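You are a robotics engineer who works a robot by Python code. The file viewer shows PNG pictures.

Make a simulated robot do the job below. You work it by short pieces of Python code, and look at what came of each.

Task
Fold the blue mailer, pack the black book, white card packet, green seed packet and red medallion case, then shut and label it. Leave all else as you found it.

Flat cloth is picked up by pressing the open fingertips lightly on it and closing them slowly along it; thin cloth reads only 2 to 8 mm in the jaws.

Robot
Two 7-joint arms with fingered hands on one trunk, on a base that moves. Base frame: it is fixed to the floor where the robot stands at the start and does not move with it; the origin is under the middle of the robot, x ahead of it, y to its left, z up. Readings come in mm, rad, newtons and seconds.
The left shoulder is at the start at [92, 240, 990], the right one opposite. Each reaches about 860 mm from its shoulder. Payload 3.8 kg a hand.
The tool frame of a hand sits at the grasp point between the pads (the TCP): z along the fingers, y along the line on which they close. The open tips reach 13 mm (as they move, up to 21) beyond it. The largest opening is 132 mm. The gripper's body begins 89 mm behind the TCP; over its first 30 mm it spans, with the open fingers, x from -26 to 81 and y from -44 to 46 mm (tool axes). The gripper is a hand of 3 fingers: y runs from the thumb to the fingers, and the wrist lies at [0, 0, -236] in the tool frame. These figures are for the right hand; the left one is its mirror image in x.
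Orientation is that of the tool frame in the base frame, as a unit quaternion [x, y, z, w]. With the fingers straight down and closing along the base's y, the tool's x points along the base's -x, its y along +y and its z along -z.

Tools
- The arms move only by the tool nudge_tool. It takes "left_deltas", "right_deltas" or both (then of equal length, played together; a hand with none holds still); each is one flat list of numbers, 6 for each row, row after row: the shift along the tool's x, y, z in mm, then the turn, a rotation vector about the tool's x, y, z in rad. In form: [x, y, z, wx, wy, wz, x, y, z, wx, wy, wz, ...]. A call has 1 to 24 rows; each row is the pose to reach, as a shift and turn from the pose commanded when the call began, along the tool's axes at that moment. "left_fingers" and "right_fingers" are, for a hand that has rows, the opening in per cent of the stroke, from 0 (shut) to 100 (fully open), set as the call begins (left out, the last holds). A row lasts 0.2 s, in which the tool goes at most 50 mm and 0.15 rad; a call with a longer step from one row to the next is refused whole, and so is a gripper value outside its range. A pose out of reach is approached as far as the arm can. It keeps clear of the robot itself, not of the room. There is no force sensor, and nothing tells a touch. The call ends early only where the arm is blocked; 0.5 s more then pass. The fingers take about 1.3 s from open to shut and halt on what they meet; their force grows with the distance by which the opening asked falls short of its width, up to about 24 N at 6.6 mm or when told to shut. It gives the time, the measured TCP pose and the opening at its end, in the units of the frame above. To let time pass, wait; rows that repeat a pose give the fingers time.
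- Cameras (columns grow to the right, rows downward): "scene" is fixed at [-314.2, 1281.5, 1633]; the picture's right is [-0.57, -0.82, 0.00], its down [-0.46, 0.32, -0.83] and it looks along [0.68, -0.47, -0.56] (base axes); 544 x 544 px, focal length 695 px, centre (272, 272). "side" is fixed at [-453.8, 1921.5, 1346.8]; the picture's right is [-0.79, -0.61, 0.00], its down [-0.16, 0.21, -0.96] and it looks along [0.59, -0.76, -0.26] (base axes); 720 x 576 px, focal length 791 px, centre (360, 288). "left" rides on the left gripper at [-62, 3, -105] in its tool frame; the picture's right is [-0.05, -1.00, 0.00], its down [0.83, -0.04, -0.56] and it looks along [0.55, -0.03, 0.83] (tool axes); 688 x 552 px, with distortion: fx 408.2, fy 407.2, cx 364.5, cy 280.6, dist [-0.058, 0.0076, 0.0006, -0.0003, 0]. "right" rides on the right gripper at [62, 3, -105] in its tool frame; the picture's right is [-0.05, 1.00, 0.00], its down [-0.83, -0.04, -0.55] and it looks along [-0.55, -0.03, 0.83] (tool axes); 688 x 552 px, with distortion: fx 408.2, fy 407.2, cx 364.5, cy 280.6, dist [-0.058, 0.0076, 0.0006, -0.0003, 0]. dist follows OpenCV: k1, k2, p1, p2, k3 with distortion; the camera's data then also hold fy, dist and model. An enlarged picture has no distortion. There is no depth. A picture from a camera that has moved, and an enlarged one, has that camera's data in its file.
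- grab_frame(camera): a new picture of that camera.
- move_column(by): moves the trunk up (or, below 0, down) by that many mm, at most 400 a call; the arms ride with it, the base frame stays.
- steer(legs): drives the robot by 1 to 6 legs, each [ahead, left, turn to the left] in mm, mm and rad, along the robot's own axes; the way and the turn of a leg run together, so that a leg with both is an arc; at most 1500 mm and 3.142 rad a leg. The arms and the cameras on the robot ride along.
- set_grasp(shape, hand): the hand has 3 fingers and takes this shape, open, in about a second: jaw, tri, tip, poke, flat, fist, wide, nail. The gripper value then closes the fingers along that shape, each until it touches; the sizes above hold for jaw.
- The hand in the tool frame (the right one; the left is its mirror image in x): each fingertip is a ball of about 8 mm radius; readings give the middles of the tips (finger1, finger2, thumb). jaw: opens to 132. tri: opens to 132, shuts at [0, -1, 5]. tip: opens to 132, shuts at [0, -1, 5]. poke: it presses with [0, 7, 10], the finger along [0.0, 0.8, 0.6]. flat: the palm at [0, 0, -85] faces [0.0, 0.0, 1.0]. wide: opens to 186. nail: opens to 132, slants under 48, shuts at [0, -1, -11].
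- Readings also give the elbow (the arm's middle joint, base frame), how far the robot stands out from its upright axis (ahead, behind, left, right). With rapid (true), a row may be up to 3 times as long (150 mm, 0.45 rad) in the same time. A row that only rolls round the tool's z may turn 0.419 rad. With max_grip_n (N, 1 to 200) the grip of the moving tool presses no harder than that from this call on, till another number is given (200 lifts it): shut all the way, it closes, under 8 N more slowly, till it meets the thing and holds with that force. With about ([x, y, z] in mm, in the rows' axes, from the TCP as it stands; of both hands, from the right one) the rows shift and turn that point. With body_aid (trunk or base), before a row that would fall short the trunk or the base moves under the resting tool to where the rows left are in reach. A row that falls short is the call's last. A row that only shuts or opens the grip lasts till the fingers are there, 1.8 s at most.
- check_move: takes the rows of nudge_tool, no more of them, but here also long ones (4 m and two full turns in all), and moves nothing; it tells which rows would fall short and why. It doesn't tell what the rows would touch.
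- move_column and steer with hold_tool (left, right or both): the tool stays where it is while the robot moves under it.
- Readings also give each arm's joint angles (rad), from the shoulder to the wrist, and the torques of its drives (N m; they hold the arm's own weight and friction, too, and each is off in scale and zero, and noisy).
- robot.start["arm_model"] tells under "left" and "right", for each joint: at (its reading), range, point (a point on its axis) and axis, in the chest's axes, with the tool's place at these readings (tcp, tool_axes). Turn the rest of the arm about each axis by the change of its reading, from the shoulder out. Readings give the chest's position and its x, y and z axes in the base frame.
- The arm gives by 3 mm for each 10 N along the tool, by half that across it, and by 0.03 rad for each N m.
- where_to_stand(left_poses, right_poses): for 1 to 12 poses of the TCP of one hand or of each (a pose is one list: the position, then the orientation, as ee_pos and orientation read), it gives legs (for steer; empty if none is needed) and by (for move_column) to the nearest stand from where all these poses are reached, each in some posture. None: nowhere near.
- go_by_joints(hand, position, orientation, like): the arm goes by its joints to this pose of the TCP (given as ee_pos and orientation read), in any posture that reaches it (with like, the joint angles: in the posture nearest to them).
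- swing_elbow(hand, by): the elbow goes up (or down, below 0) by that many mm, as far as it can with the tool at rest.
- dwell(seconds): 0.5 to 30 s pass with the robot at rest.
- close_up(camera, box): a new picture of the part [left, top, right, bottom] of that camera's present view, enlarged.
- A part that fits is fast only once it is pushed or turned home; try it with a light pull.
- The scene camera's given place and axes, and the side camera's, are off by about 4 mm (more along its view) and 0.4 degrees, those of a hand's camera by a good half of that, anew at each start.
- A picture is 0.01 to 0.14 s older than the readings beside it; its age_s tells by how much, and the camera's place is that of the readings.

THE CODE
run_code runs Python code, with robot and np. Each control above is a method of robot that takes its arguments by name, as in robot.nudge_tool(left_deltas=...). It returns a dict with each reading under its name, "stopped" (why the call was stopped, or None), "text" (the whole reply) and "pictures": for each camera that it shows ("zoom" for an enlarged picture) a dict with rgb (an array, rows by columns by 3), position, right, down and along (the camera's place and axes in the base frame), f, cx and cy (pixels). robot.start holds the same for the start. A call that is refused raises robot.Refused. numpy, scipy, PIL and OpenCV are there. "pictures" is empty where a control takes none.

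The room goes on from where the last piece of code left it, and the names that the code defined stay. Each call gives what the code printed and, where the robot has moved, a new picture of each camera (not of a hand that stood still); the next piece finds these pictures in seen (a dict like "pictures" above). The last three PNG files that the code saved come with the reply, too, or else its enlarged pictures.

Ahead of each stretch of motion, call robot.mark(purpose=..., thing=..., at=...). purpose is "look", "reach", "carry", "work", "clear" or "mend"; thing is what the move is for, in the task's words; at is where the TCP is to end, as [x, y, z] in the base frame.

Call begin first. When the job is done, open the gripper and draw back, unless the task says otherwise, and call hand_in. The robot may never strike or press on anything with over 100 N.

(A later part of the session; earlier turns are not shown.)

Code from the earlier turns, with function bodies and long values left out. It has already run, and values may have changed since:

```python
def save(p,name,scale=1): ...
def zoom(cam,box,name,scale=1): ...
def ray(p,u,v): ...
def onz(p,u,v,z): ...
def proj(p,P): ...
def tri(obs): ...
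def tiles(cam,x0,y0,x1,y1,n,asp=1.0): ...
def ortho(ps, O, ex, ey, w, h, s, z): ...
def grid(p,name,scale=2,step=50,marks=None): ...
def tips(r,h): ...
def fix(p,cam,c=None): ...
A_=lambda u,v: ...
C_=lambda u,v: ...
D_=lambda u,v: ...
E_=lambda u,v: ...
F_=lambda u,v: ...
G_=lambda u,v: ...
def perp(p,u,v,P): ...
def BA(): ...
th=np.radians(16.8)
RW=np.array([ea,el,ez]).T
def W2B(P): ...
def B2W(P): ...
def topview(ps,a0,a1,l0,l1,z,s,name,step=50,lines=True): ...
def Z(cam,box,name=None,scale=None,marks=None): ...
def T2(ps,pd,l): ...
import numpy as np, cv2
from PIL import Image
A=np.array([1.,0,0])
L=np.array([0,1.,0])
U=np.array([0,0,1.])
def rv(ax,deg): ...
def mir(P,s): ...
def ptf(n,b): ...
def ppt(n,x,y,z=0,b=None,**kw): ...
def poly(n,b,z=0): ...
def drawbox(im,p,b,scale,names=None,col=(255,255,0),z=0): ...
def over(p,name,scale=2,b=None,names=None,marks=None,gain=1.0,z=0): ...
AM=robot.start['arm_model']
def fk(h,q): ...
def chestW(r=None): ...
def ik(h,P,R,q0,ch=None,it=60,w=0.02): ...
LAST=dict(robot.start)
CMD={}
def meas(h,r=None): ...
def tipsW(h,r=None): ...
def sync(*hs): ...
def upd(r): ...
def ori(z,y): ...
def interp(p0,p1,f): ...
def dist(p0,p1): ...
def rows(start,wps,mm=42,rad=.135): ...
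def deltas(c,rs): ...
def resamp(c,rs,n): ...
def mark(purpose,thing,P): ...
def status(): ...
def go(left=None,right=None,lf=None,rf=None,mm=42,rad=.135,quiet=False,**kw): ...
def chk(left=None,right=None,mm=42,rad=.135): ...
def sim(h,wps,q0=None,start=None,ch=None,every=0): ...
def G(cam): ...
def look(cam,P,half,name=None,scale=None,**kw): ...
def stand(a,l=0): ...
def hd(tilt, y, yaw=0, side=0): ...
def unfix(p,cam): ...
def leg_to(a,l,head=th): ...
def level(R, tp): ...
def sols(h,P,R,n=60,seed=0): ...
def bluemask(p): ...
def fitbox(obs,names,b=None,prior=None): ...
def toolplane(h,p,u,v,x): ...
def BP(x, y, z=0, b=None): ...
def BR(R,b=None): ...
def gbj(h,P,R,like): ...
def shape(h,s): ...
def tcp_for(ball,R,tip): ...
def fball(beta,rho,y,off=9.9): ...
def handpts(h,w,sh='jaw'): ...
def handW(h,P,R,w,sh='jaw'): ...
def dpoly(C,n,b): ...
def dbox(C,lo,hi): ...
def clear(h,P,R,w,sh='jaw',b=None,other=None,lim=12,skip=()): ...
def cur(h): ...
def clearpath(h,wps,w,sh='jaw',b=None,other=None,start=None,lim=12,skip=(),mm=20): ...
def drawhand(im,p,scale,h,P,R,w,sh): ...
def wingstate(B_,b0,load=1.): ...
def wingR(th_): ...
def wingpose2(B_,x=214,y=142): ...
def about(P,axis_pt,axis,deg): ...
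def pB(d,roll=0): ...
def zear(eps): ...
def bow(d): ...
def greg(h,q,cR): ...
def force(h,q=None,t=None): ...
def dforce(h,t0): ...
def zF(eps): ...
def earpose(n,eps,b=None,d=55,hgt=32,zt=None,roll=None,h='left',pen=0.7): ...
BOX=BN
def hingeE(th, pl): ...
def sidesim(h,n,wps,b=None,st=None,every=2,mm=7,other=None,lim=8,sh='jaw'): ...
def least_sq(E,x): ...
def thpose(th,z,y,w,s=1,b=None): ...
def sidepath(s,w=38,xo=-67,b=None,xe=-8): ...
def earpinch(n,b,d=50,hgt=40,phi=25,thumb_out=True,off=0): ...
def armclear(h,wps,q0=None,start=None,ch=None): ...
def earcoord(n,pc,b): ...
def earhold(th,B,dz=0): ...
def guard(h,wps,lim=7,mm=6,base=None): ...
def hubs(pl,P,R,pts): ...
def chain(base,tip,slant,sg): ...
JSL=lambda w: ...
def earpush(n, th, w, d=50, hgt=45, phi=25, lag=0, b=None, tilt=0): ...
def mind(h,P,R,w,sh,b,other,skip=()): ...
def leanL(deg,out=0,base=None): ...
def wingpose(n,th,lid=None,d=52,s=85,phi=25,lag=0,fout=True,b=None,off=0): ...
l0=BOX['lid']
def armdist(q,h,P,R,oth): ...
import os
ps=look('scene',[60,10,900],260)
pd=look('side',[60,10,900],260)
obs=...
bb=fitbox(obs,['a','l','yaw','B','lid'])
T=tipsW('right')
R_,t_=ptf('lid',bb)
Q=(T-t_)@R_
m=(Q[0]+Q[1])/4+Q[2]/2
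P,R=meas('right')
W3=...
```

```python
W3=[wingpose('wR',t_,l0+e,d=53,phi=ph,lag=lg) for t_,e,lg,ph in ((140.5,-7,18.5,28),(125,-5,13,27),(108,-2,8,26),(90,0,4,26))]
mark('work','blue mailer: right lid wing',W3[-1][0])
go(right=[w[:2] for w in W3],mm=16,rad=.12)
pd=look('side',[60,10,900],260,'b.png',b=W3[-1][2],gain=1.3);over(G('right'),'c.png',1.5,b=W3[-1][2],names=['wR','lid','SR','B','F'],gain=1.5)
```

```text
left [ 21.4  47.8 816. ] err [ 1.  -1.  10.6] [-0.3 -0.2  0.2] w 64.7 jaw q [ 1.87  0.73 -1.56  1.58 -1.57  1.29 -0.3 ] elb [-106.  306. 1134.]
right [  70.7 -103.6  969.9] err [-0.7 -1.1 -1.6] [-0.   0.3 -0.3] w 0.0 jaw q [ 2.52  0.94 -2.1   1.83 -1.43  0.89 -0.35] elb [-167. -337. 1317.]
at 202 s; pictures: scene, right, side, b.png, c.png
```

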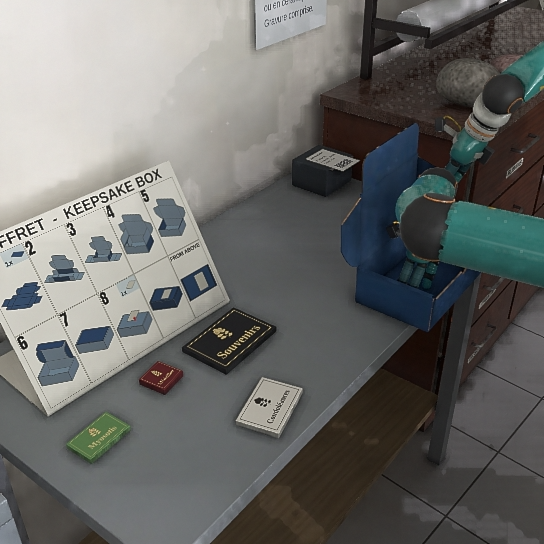

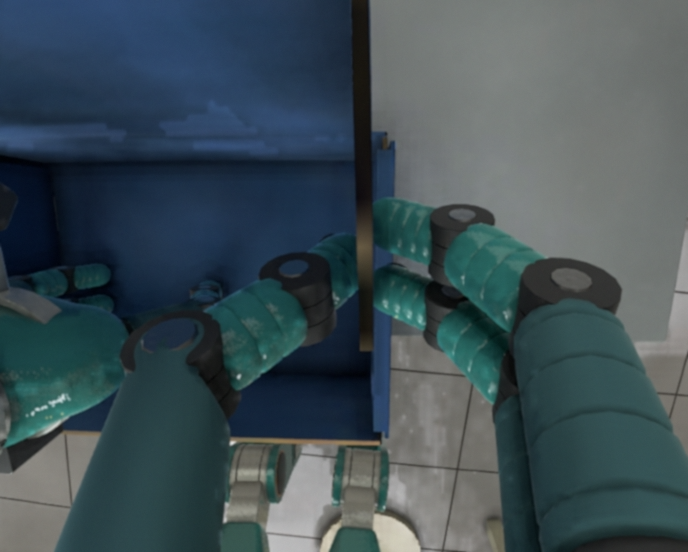

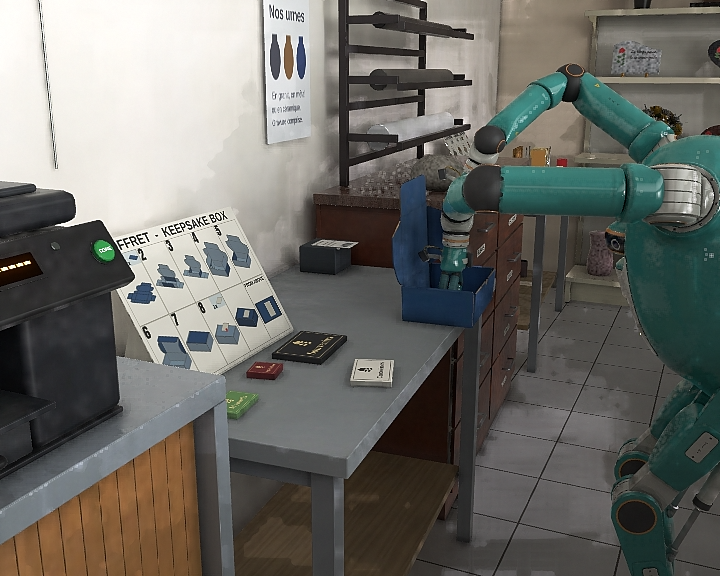

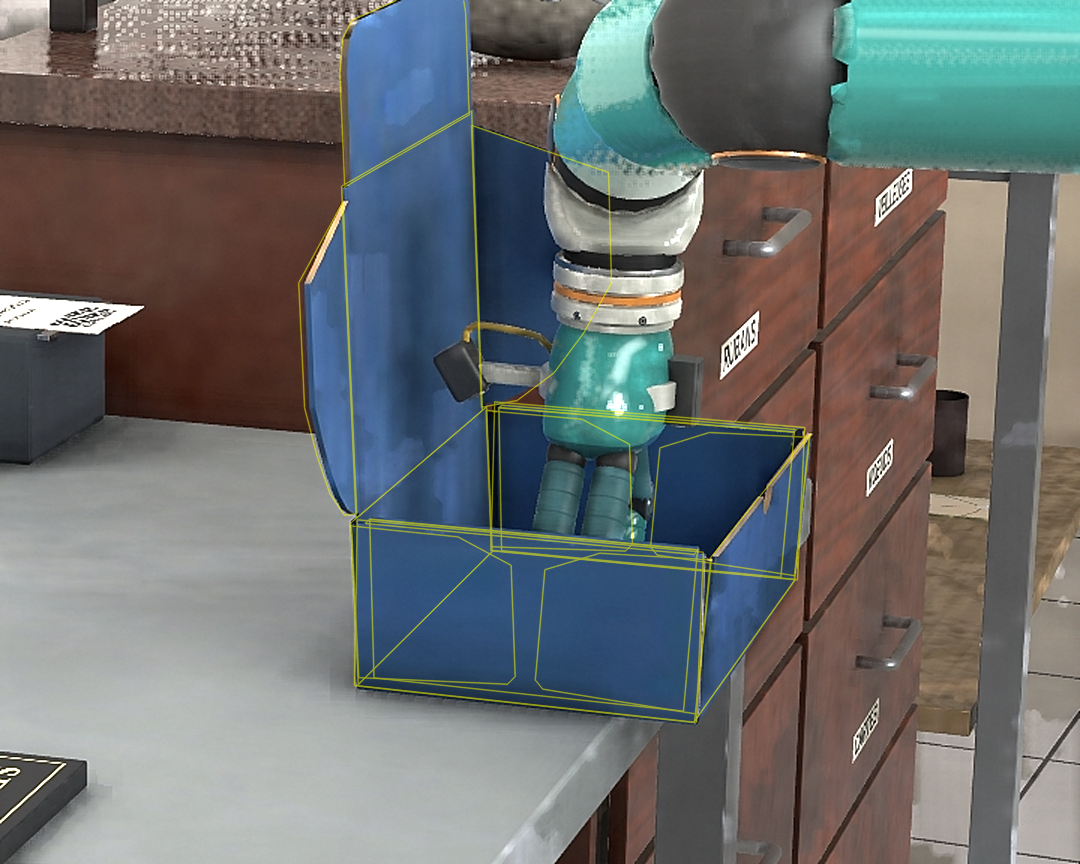

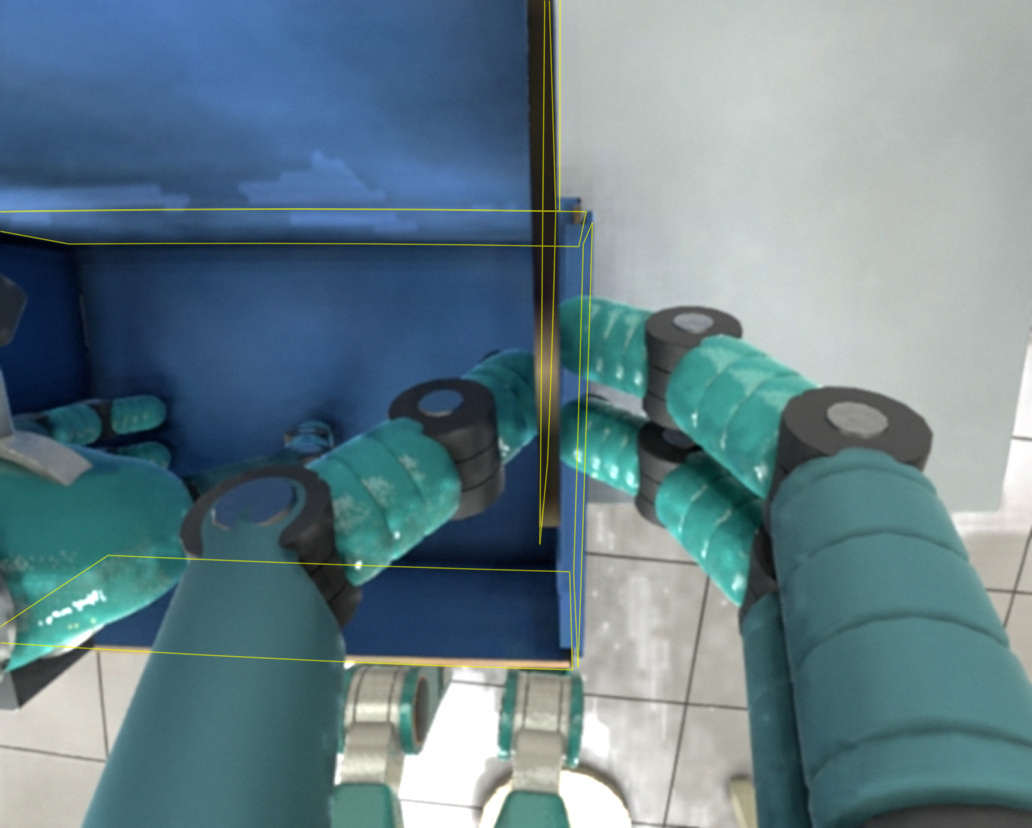

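```python
BOX.update(a=35.2,l=6.5,yaw=1.4,wR=90.)
P0,R0=CMD['right'];RrP=ori([0,0,-1],[0,-1,0])
wp=[(P0,R0),(P0+[-30,0,8],R0),(np.array([-15,-100,968.]),interp((P0,R0),(P0,RrP),.4)[1]),(np.array([-75,-85,925.]),RrP)]
clearpath('right',wp[1:],29,other=cur('left'),lim=9)
q=armclear('right',wp);print(armdist(q,'right',*wp[-1],'left'))
```

```text
arm-cabinet (np.float64(232.0), array([-75., -85., 925.]), array([-151., -351., 1274.])) worst 0.0 margins [0.48 1.36 0.52 0.49 1.36 0.86 2.66] q [ 2.32  0.97 -1.83  2.03 -1.25  1.15 -0.18]
192.0
at 202 s; pictures: none, as the robot has not moved
```

```python
mark('clear','blue mailer: right lid wing',wp[-1][0])
go(right=wp[:1],rf=22,quiet=True)
go(right=[(*wp[1],16),(*wp[2],30),(*wp[3],35)])
ps=look('scene',[60,10,900],260,'a.png',gain=1.3);over(G('right'),'c.png',1.5,names=['wR','lid','SR','B','F'],gain=1.5)
```

```text
left [ 21.5  47.9 816. ] err [ 1.  -0.9 10.6] [-0.3 -0.2  0.2] w 64.7 jaw q [ 1.86  0.72 -1.56  1.57 -1.57  1.29 -0.3 ] elb [-107.  305. 1134.]
right [-74.3 -83.5 923.7] err [ 0.7  1.5 -1.3] [ 0.   0.2 -0.2] w 27.6 jaw q [ 2.48  0.9  -2.05  2.02 -1.13  1.   -0.24] elb [-161. -326. 1311.]
at 206 s; pictures: scene, right, side, a.png, c.png
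```

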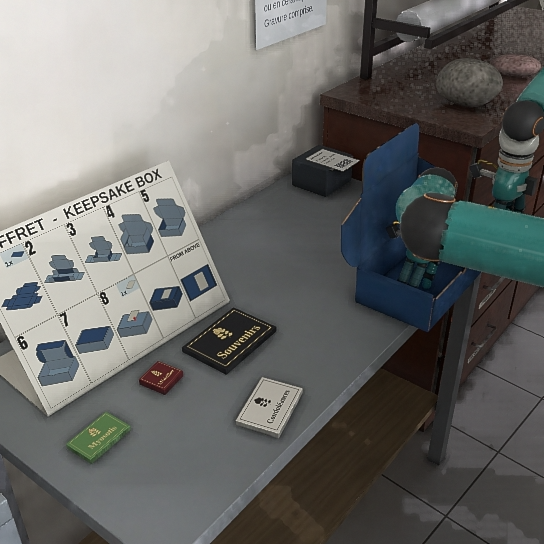

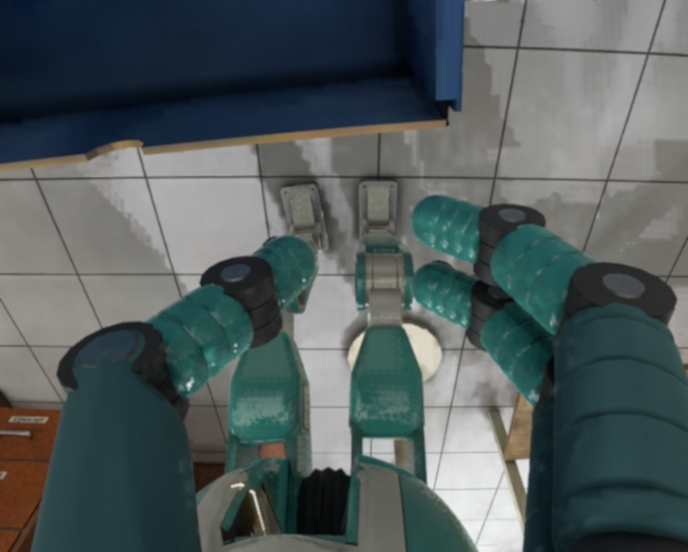

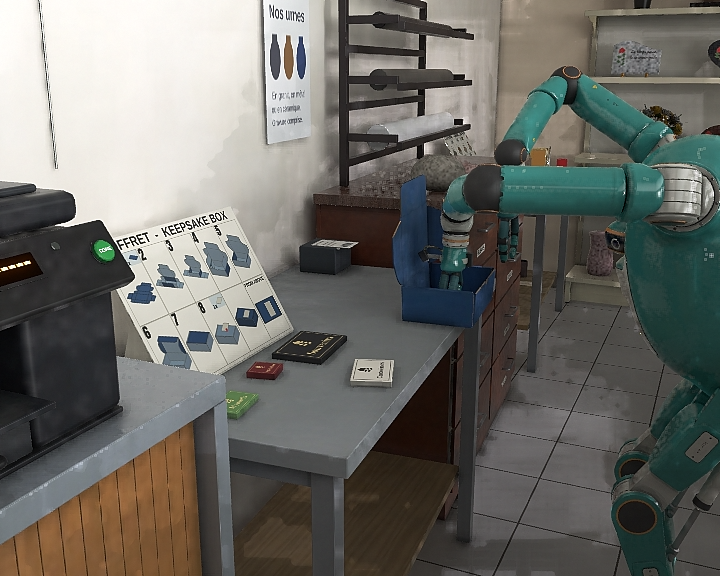

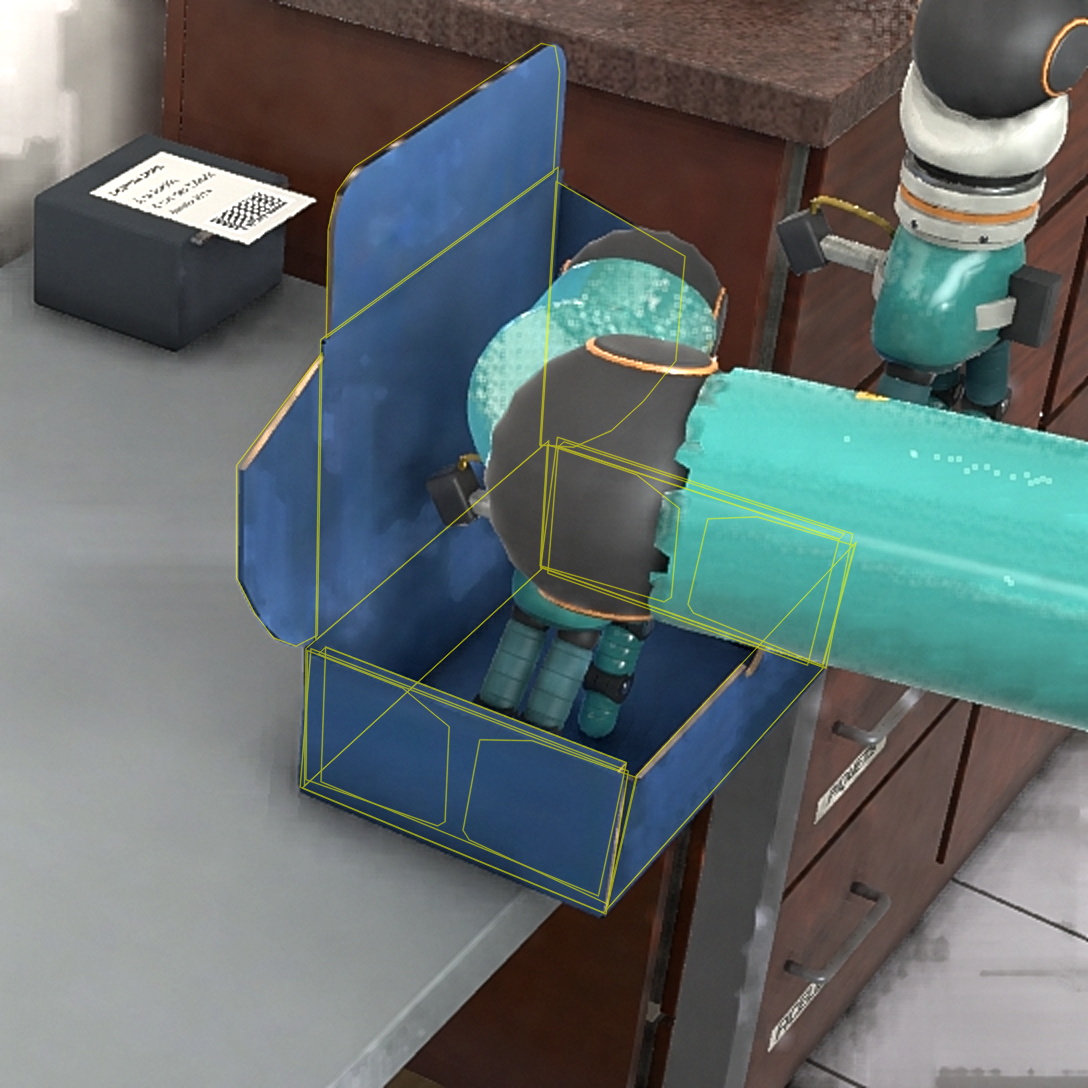

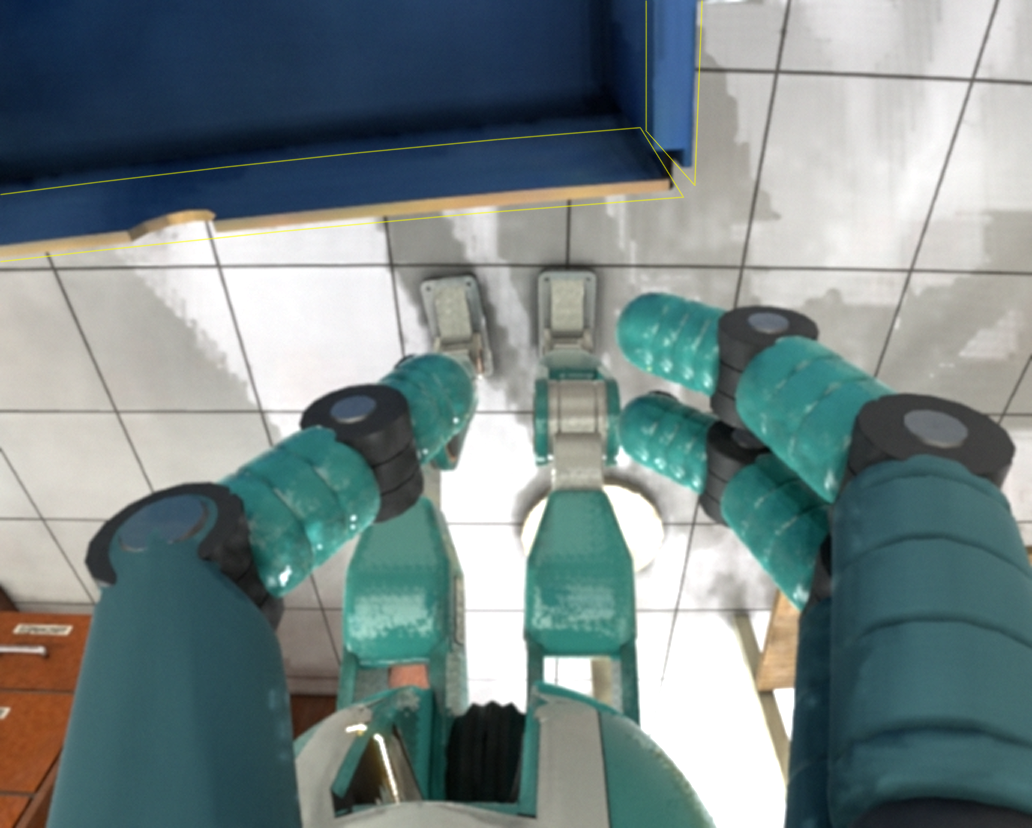

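```python
IT0={'book':[(275,459,813),(281,310,813),(178,304,813),(172,454,813)],'white':[(81,534,813),(112,430,813),(40,408,813),(10,512,813)],'red':[(274,565,814),(283,512,814),(229,503,814),(220,556,814)],'green':[(262,648,812),(206,646,812),(202,729,812),(255,733,812)]}
PI={}
def pair(name,half,fn):
    M=np.array(IT0[name],float);c=M.mean(0)
    p1=look('scene',c,half,'t1.png',b=False,marks=M,gain=1.2);p2=look('side',c,half,'t2.png',b=False,marks=M,gain=1.2);PI[name]=(p1,p2)
    i1=Image.open('t1.png');i2=Image.open('t2.png');im=Image.new('RGB',(i1.width+i2.width,i1.height));im.paste(i1,(0,0));im.paste(i2,(i1.width,0));im.save(fn);os.remove('t1.png');os.remove('t2.png')
pair('book',115,'a.png');pair('white',100,'b.png')
```

```text
at 206 s; pictures: none, as the robot has not moved
```

```python
def ann(p,scale,marks=None,b=False,gain=1.2,names=None):
    im=cv2.resize(p['rgb'],None,fx=scale,fy=scale,interpolation=cv2.INTER_CUBIC);im=np.clip(im*gain,0,255).astype(np.uint8)
    if b is not False:
        o=im.copy();drawbox(o,p,b,scale,names);im=cv2.addWeighted(im,.45,o,.55,0)
    if marks is not None:
        for q in proj(p,W2B(marks))*scale:
            if abs(q).max()<5000: cv2.drawMarker(im,(int(q[0]),int(q[1])),(255,0,0),cv2.MARKER_CROSS,10,1)
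    return im
def side2(ims,fn):
    H=max(i.shape[0] for i in ims);Image.fromarray(np.hstack([np.pad(i,((0,H-i.shape[0]),(0,0),(0,0))) for i in ims])).save(fn)
def pair(name,half,fn):
    M=np.array(IT0[name],float);c=M.mean(0)
    p1=look('scene',c,half);p2=look('side',c,half);PI[name]=(p1,p2)
    side2([ann(p1,1.5,M),ann(p2,1,M)],fn)
pair('book',115,'a.png');pair('white',100,'b.png');print(os.getcwd())
```

```text
/workdir/runs/start0
at 206 s; pictures: a.png, b.png
```

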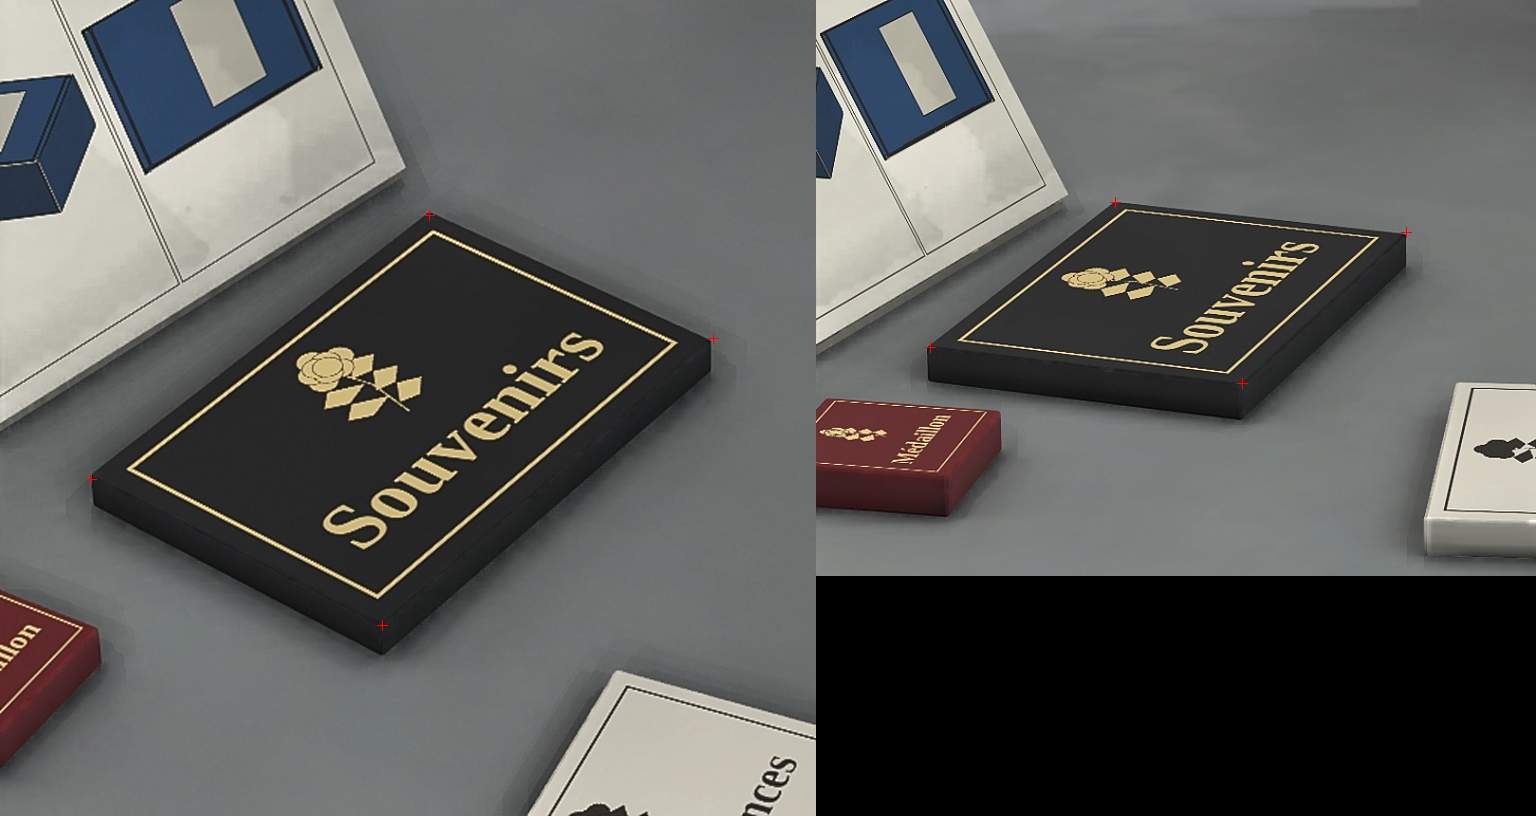

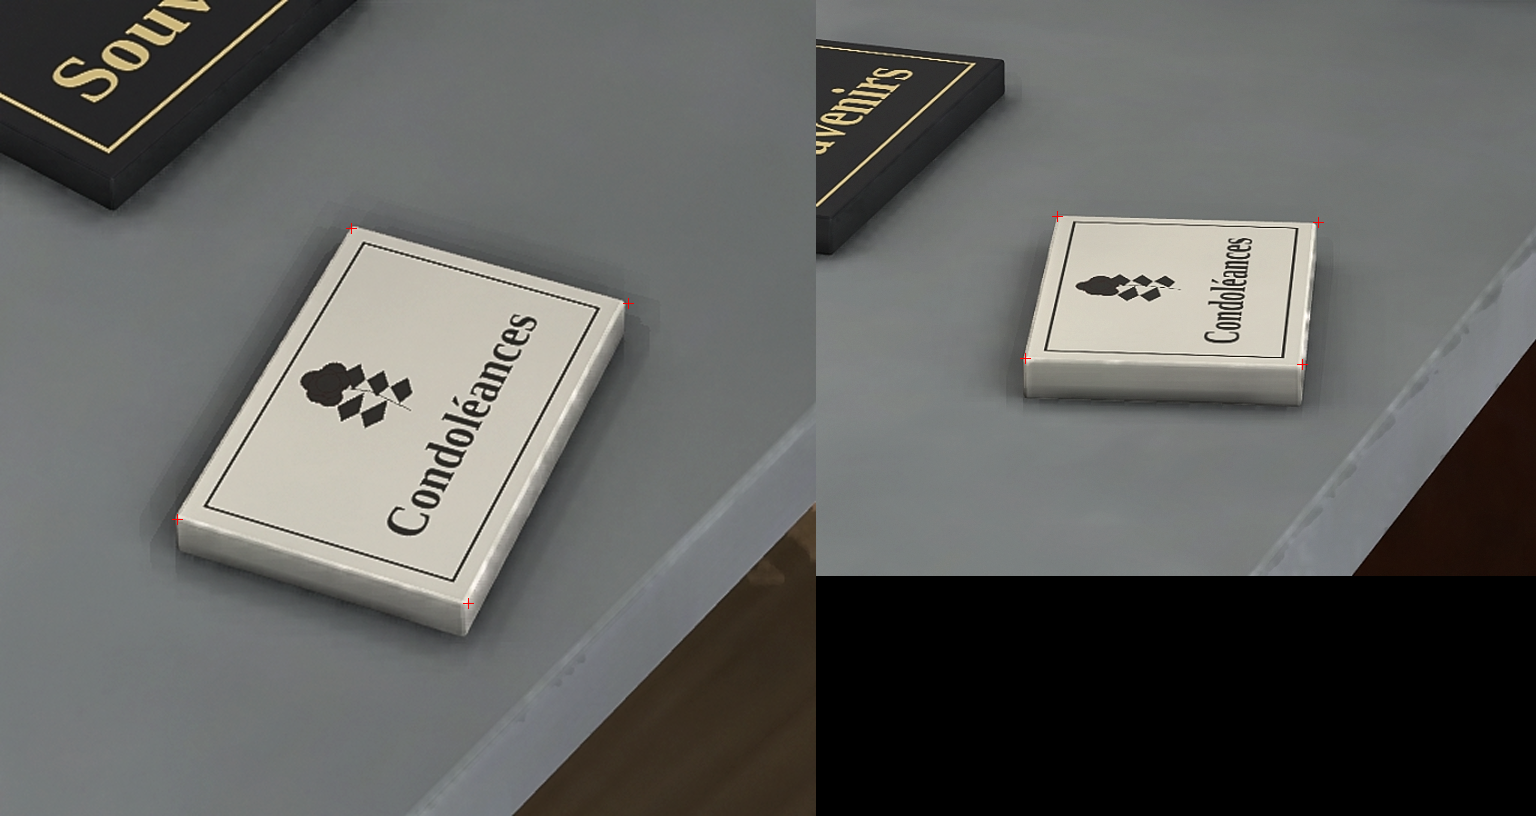

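```python
pair('red',90,'a.png');pair('green',90,'b.png')
p=look('scene',[370,520,930],300,'c.png',b=False)
```

```text
at 206 s; pictures: a.png, b.png, c.png
```

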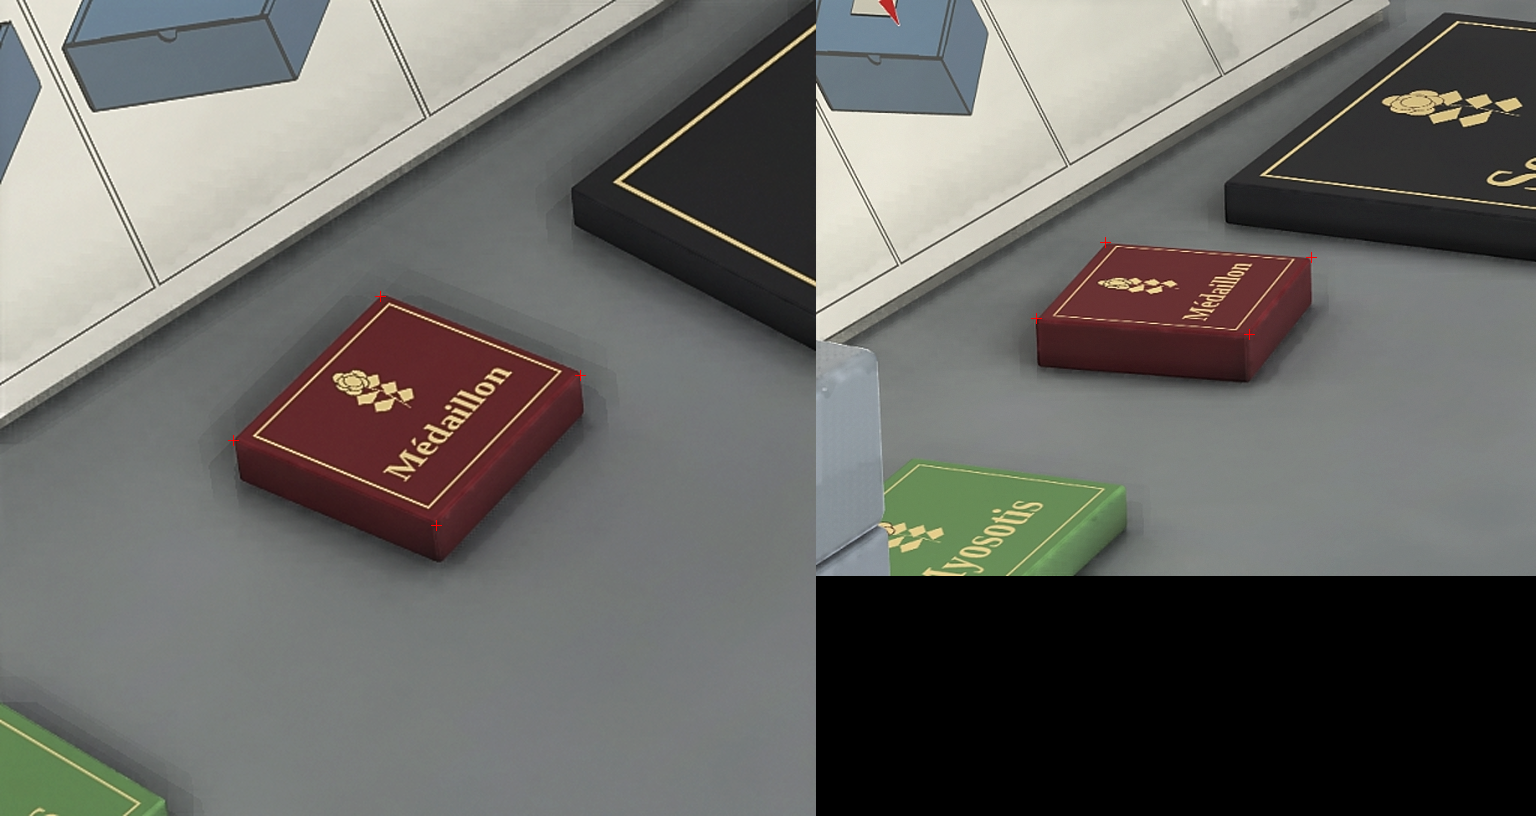

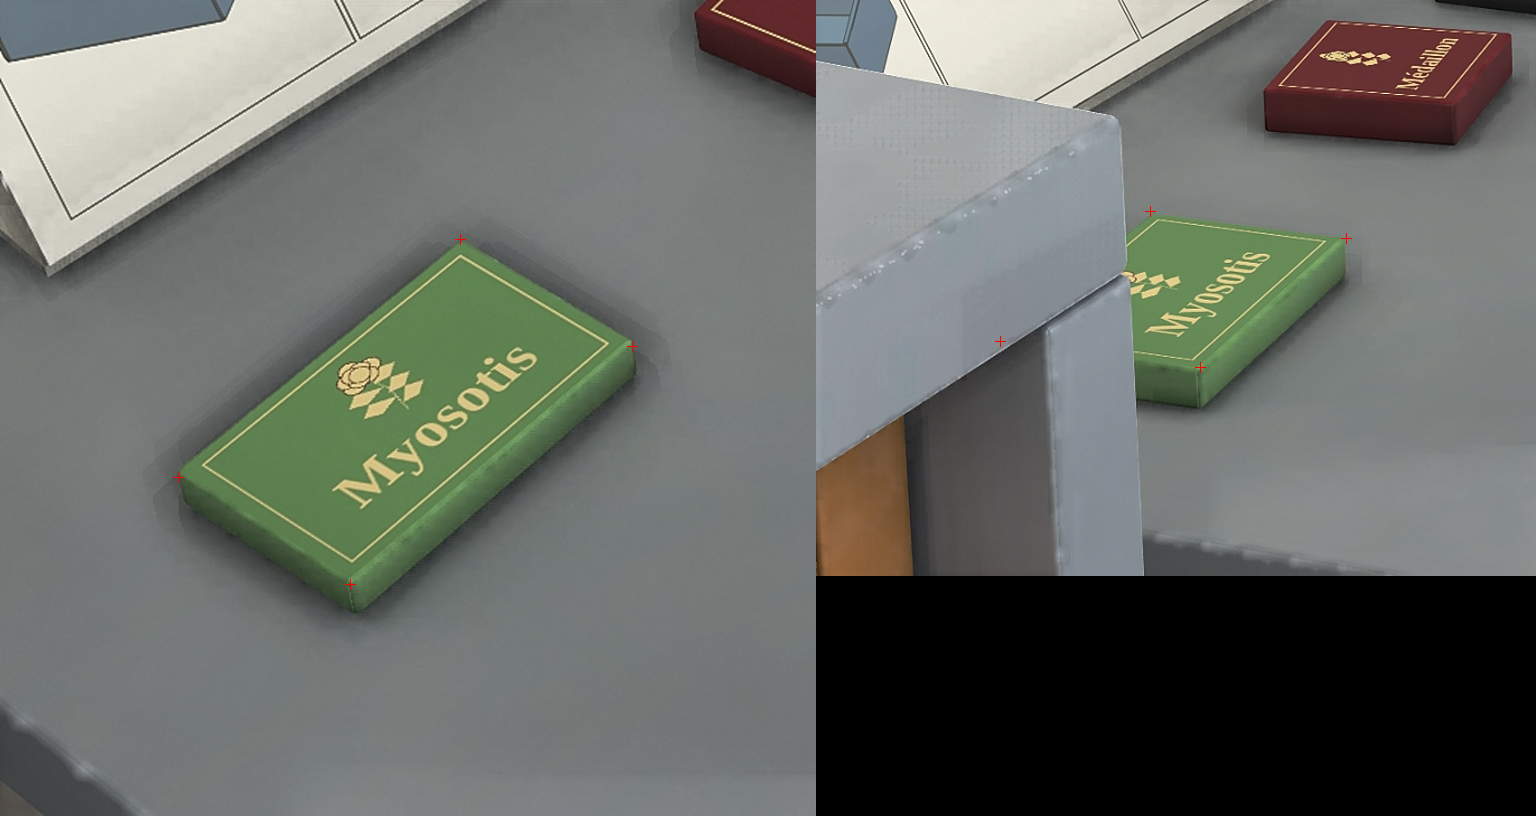

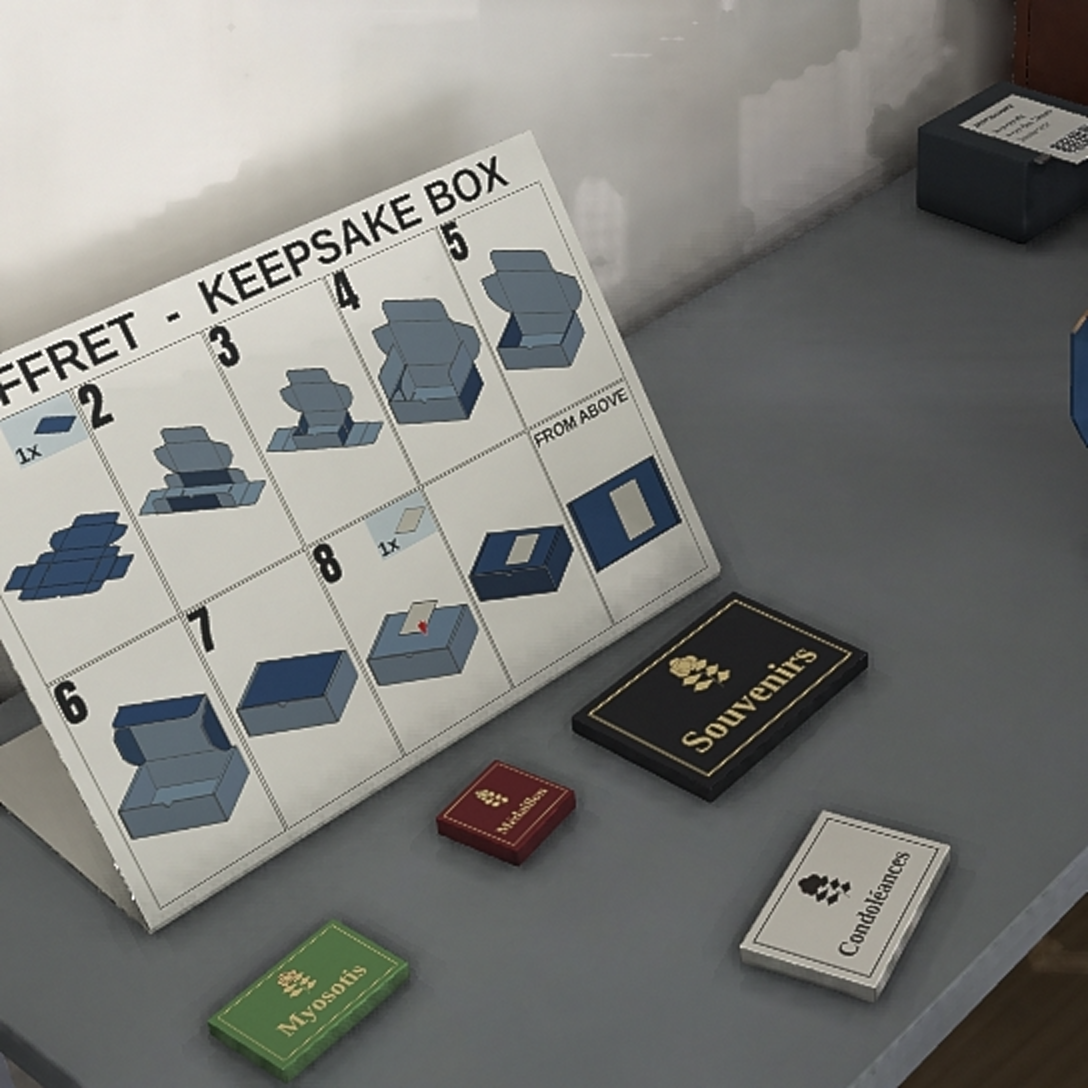

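```python
def itemframe(n):
    M=np.array(IT0[n],float);c=M.mean(0);e=[M[(i+1)%4]-M[i] for i in range(4)]
    an=np.mean([((np.degrees(np.arctan2(v[1],v[0]))+45)%90)-45 for v in e]);Q=(M-c)@rv(U,an)
    return c,an,2*abs(Q[:,0]).mean(),2*abs(Q[:,1]).mean()
for n in IT0: print(n,[np.round(v,1) for v in itemframe(n)])
RV=ori([0,0,-1],[-1,0,0])
def lidpt(al,th,t,off,hx=82.,hz=79.):
    a=np.radians(al);d=np.radians(al-th);c=np.array([hx-154*np.cos(a),hz+154*np.sin(a)]);u=np.array([-np.cos(d),np.sin(d)]);n=np.array([np.sin(d),np.cos(d)])
    return c+t*u+off*n
def tilt(deg): # hand pointing down, tipped ahead by deg; fingers toward the robot/below
    return rv(L,-deg)@RV
def evalstand(ba,bl,a0,l0b,dz=0,tl=0,verbose=False):
    cp,cR=chestW();ch=(cp+np.array([ba+490.5,bl+2.4,dz]),cR);b=dict(BOX,a=a0,l=l0b,yaw=0);rg=np.array(AM['left']['range'])
    Ls=[('wing%d'%t_,)+wingpose('wL',t_,e,d=53,phi=26,lag=lg,b=b)[:2] for t_,e,lg in ((0,0,-5),(50,3,2),(90,-2,6),(140,-7,18),(90,0,4))]
    for n in ('book','white','green','red'):
        c,an,_,_=itemframe(n);Rt=rv(A,tl if n=='green' else 0)@RV
        Ls+=[(n,np.r_[c[:2],814],rv(U,an)@Rt),(n+'up',np.r_[c[:2],915],rv(U,an)@Rt),('hov',BP(-20,0,120,b),Rt),('put',BP(0,0,30,b),Rt)]
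    for nm,al,t_,tt in (('t0',86,0,20),('t1',86,50,48),('t2',86,106,88)):
        x,z=lidpt(al,t_,58,0);Ls.append((nm,BP(x,0,z,b),tilt(tt)))
    Ls+=[('s0',BP(80,0,265,b),tilt(10)),('s1',BP(-56,0,122,b),tilt(42)),('s2',BP(-50,0,95,b),tilt(10))]
    Rs=[('press',BP(-14,-40,15,b),RrP),('block',BP(95,-20,60,b),ori([-.3,.7,-.65],[0,-.65,-.7])),('label',np.array([390,-255,878.]),ori([1,0,-.15],[0,0,-1])),('lay',BP(-45,-18,90,b),ori([1,0,-.3],[0,0,-1]))]
    out=[]
    for h,S in (('left',Ls),('right',Rs)):
        q=np.array(LAST[h+'_joint angles']);c=meas(h)
        for nm,P,R in S:
            for pp in rows(c,[(P,R)],100,.3): q,e,a,pts=ik(h,*pp,q,ch)
            c=(P,R);mg=np.minimum(q-rg[:,0],rg[:,1]-q);wd=np.linalg.norm(P-R[:,2]*236-pts[1])
            if verbose: print(h,nm,P.round(0),round(e,1),round(a,2),q.round(2),round(wd),pts[3].round(0))
            if e>1 or a>.01 or mg.min()<.12 or wd>605: out.append((nm,round(e),round(a,2),int(mg.argmin())+1,round(mg.min(),2),round(wd)))
    print((ba,bl,a0,l0b),out)
evalstand(-370,170,100,130,verbose=True)
```

```text
book [array([226.5, 381.8, 813. ]), np.float64(2.7), np.float64(103.1), np.float64(149.6)]
white [array([ 60.8, 471. , 813. ]), np.float64(16.7), np.float64(74.8), np.float64(108.4)]
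red [array([251.5, 534. , 814. ]), np.float64(9.5), np.float64(54.7), np.float64(53.8)]
green [array([231.2, 689. , 812. ]), np.float64(3.5), np.float64(54.6), np.float64(84.2)]
left wing0 [190. 296. 968.] 0.0 0.0 [ 1.8   1.1  -1.23  1.48 -1.14  1.32 -2.28] 498 [ -36.  589. 1163.]
left wing50 [143. 276. 969.] 0.0 0.0 [ 1.92  1.23 -1.36  2.03 -1.6   1.1  -1.03] 378 [ -62.  614. 1200.]
left wing90 [138. 241. 973.] 0.0 0.0 [ 2.07  0.99 -1.43  1.97 -1.68  1.37 -0.21] 394 [ -19.  540. 1219.]
left wing140 [166. 199. 973.] 0.0 0.0 [ 2.18  0.62 -1.53  1.48 -1.52  1.61  0.27] 498 [   9.  421. 1228.]
left wing90 [135. 241. 972.] 0.0 0.0 [ 2.13  0.99 -1.51  2.   -1.7   1.33 -0.12] 384 [ -22.  536. 1235.]
left book [226. 382. 814.] 0.0 0.0 [ 1.79  0.92 -1.56  1.27 -1.44  1.28  0.76] 534 [  -9.  547. 1132.]
left bookup [226. 382. 915.] 0.0 0.0 [ 1.94  0.99 -1.52  1.31 -1.36  1.45  0.76] 528 [ -17.  553. 1182.]
left hov [ 80. 130. 921.] 0.0 0.0 [ 2.1   0.59 -1.51  1.62 -1.36  1.4   1.45] 471 [  15.  419. 1202.]
left put [100. 130. 831.] 0.0 0.0 [ 1.97  0.51 -1.6   1.52 -1.48  1.28  1.4 ] 491 [  22.  407. 1150.]
left white [ 61. 471. 814.] 0.0 0.0 [ 1.78  1.47 -1.71  2.04 -1.58  1.12  1.24] 376 [-121.  671. 1179.]
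left whiteup [ 61. 471. 915.] 0.0 0.0 [ 1.94  1.57 -1.6   2.07 -1.39  1.34  1.18] 368 [-146.  678. 1214.]
left hov [ 80. 130. 921.] 0.0 0.0 [ 2.11  0.59 -1.51  1.62 -1.35  1.39  1.45] 471 [  15.  418. 1204.]
left put [100. 130. 831.] 0.0 0.0 [ 1.97  0.51 -1.6   1.52 -1.47  1.28  1.4 ] 491 [  22.  406. 1151.]
left green [231. 689. 814.] 0.0 0.0 [ 1.63  1.13 -1.56  0.63 -1.23  1.32 -0.11] 608 [ -51.  611. 1114.]
left greenup [231. 689. 915.] 0.0 0.0 [ 1.8   1.22 -1.57  0.7  -1.27  1.49 -0.08] 603 [ -59.  619. 1165.]
left hov [ 80. 130. 921.] 0.0 0.0 [ 2.12  0.59 -1.53  1.62 -1.34  1.38  1.44] 471 [  14.  417. 1207.]
left put [100. 130. 831.] 0.0 0.0 [ 1.99  0.51 -1.62  1.52 -1.46  1.26  1.4 ] 491 [  22.  405. 1154.]
left red [252. 534. 814.] 0.0 0.0 [ 1.73  1.06 -1.6   1.   -1.32  1.27  0.45] 573 [ -32.  586. 1131.]
left redup [252. 534. 915.] 0.0 0.0 [ 1.89  1.13 -1.58  1.04 -1.3   1.45  0.46] 567 [ -40.  593. 1179.]
left hov [ 80. 130. 921.] 0.0 0.0 [ 2.13  0.59 -1.54  1.62 -1.33  1.37  1.44] 471 [  14.  417. 1209.]
left put [100. 130. 831.] 0.0 0.0 [ 1.99  0.51 -1.63  1.52 -1.45  1.26  1.4 ] 491 [  22.  405. 1156.]
left t0 [ 167.  130. 1091.] 0.0 0.0 [ 2.39  0.63 -1.48  1.44 -1.4   1.49  1.31] 506 [ -18.  410. 1295.]
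left t1 [ 124.  130. 1068.] 0.0 0.0 [ 2.49  0.66 -1.63  2.02 -1.91  1.44  1.95] 381 [ -32.  413. 1319.]
left t2 [ 117.  130. 1014.] 0.0 0.0 [ 2.42  0.23 -2.05  2.14 -2.54  1.95  2.61] 351 [ -23.  288. 1257.]
left s0 [ 180.  130. 1066.] 0.0 0.0 [ 2.37  0.56 -1.56  1.21 -1.23  1.51  1.13] 543 [ -11.  388. 1282.]
left s1 [ 44. 130. 923.] 0.1 0.0 [ 2.41  0.43 -1.83  2.2  -2.03  1.39  2.39] 336 [ -15.  347. 1279.]
left s2 [ 50. 130. 896.] 0.0 0.0 [ 2.25  0.59 -1.71  1.88 -1.5   1.18  1.73] 415 [   5.  407. 1241.]
right press [ 86.  90. 816.] 0.0 0.0 [ 2.16  0.8  -2.    1.83 -1.37  0.94 -0.23] 425 [   2. -141. 1222.]
right block [195. 110. 861.] 0.0 0.0 [ 1.68  0.79 -1.45  0.95 -0.6   1.31 -1.43] 578 [   2. -174. 1090.]
right label [ 390. -255.  878.] 0.0 0.0 [ 0.89  0.99 -0.54  1.22 -0.4  -0.23 -1.61] 542 [-135. -297.  967.]
right lay [ 55. 112. 891.] 0.0 0.0 [ 0.72  0.44 -1.08  2.41 -0.75 -1.73 -2.07] 279 [-183. -159.  832.]
(-370, 170, 100, 130) [('green', 0, np.float64(0.0), 4, np.float64(0.6), 608), ('t2', 0, np.float64(0.0), 6, np.float64(0.06), 351), ('lay', 0, np.float64(0.0), 4, np.float64(0.11), 279)]
at 206 s; pictures: none, as the robot has not moved
```

```python
def evalstand2(ba,bl,a0,l0b,dz=0):
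    cp,cR=chestW();ch=(cp+np.array([ba+490.5,bl+2.4,dz]),cR);b=dict(BOX,a=a0,l=l0b,yaw=0);rg=np.array(AM['left']['range'])
    Ls=[('hov',BP(-20,0,120,b),RV)]
    for nm,al,t_,tt in (('t0',90,0,15),('t1',90,50,45),('t2',92,106,84)):
        x,z=lidpt(al,t_,58,0);Ls.append((nm,BP(x,-10,z,b),tilt(tt)))
    Ls+=[('s0',BP(80,-10,265,b),tilt(10)),('s1',BP(-56,-10,122,b),tilt(42))]
    Rs=[('press',BP(-14,-40,15,b),RrP),('block',BP(95,-30,60,b),ori([-.25,.75,-.6],[0,-.6,-.75])),('label',np.array([390,-255,878.]),ori([1,0,-.1],[0,0,-1])),('lay',BP(-45,-18,102,b),ori([1,0,-.5],[0,0,-1]))]
    out=[]
    for h,S in (('left',Ls),('right',Rs)):
        q=np.array(LAST[h+'_joint angles']);c=meas(h)
        for nm,P,R in S:
            for pp in rows(c,[(P,R)],100,.3): q,e,a,pts=ik(h,*pp,q,ch,it=30)
            c=(P,R);mg=np.minimum(q-rg[:,0],rg[:,1]-q);wd=np.linalg.norm(P-R[:,2]*236-pts[1])
            if nm in('t2','block','lay','s0','s1'): out.append(f'{nm} e{e:.0f} j{mg.argmin()+1}:{mg.min():.2f} d{wd:.0f}')
    print((ba,bl,a0,l0b,dz),out)
for a0 in (110,130,150):
    for l0b in (130,150): evalstand2(-370,170,a0,l0b)
evalstand2(-370,170,130,140,50)
```

```text
(-370, 170, 110, 130, 0) ['t2 e0 j6:0.17 d366', 's0 e0 j6:0.48 d556', 's1 e0 j4:0.37 d349', 'block e0 j6:0.72 d579', 'lay e0 j4:0.07 d270']
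(-370, 170, 110, 150, 0) ['t2 e0 j6:0.14 d350', 's0 e0 j6:0.49 d546', 's1 e0 j4:0.31 d333', 'block e0 j6:0.74 d579', 'lay e0 j6:0.07 d282']
(-370, 170, 130, 130, 0) ['t2 e0 j6:0.22 d378', 's0 e0 j6:0.46 d573', 's1 e0 j4:0.42 d361', 'block e0 j6:0.63 d599', 'lay e0 j4:0.11 d280']
(-370, 170, 130, 150, 0) ['t2 e0 j6:0.19 d363', 's0 e0 j6:0.48 d563', 's1 e0 j4:0.35 d345', 'block e0 j6:0.65 d598', 'lay e0 j6:0.11 d293']
(-370, 170, 150, 130, 0) ['t2 e0 j5:0.22 d390', 's0 e0 j6:0.45 d589', 's1 e0 j4:0.46 d373', 'block e0 j4:0.40 d618', 'lay e0 j4:0.16 d293']
(-370, 170, 150, 150, 0) ['t2 e0 j5:0.18 d375', 's0 e0 j6:0.46 d580', 's1 e0 j4:0.40 d358', 'block e0 j4:0.41 d618', 'lay e0 j6:0.14 d306']
(-370, 170, 130, 140, 50) ['t2 e0 j5:0.16 d385', 's0 e0 j6:0.56 d556', 's1 e0 j4:0.42 d362', 'block e0 j4:0.55 d611', 'lay e0 j4:0.23 d312']
at 206 s; pictures: none, as the robot has not moved
```

```python
ps=G('scene');pd=G('side')
print('side cam W',B2W(pd['position']).round(0),'scene',B2W(ps['position']).round(0))
def onl(p,u,v,l):
    o,d=ray(p,u,v);o=B2W(o);d=RW.T@d;return o+d*(l-o[1])/d[1]
for l in (60,100,140): print('knee',onl(pd,611,510,l).round(0))
for l in (790,850,900,1000,1100): print('counter corner',onl(pd,226,378,l).round(0),'copier',onl(pd,130,285,l).round(0))
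Z('scene',[0,380,164,544],'a.png');Z('side',[0,160,400,480],'b.png')
```

```text
side cam W [-403. 1765. 1349.] scene [-455. 1111. 1633.]
knee [-371.   60.  382.]
knee [-372.  100.  405.]
knee [-372.  140.  427.]
counter corner [183. 790. 899.] copier [ 344.  790. 1029.]
counter corner [146. 850. 927.] copier [ 298.  850. 1049.]
counter corner [116. 900. 950.] copier [ 260.  900. 1065.]
counter corner [  56. 1000.  996.] copier [ 183. 1000. 1098.]
counter corner [  -4. 1100. 1042.] copier [ 107. 1100. 1131.]
at 206 s; pictures: a.png, b.png
```

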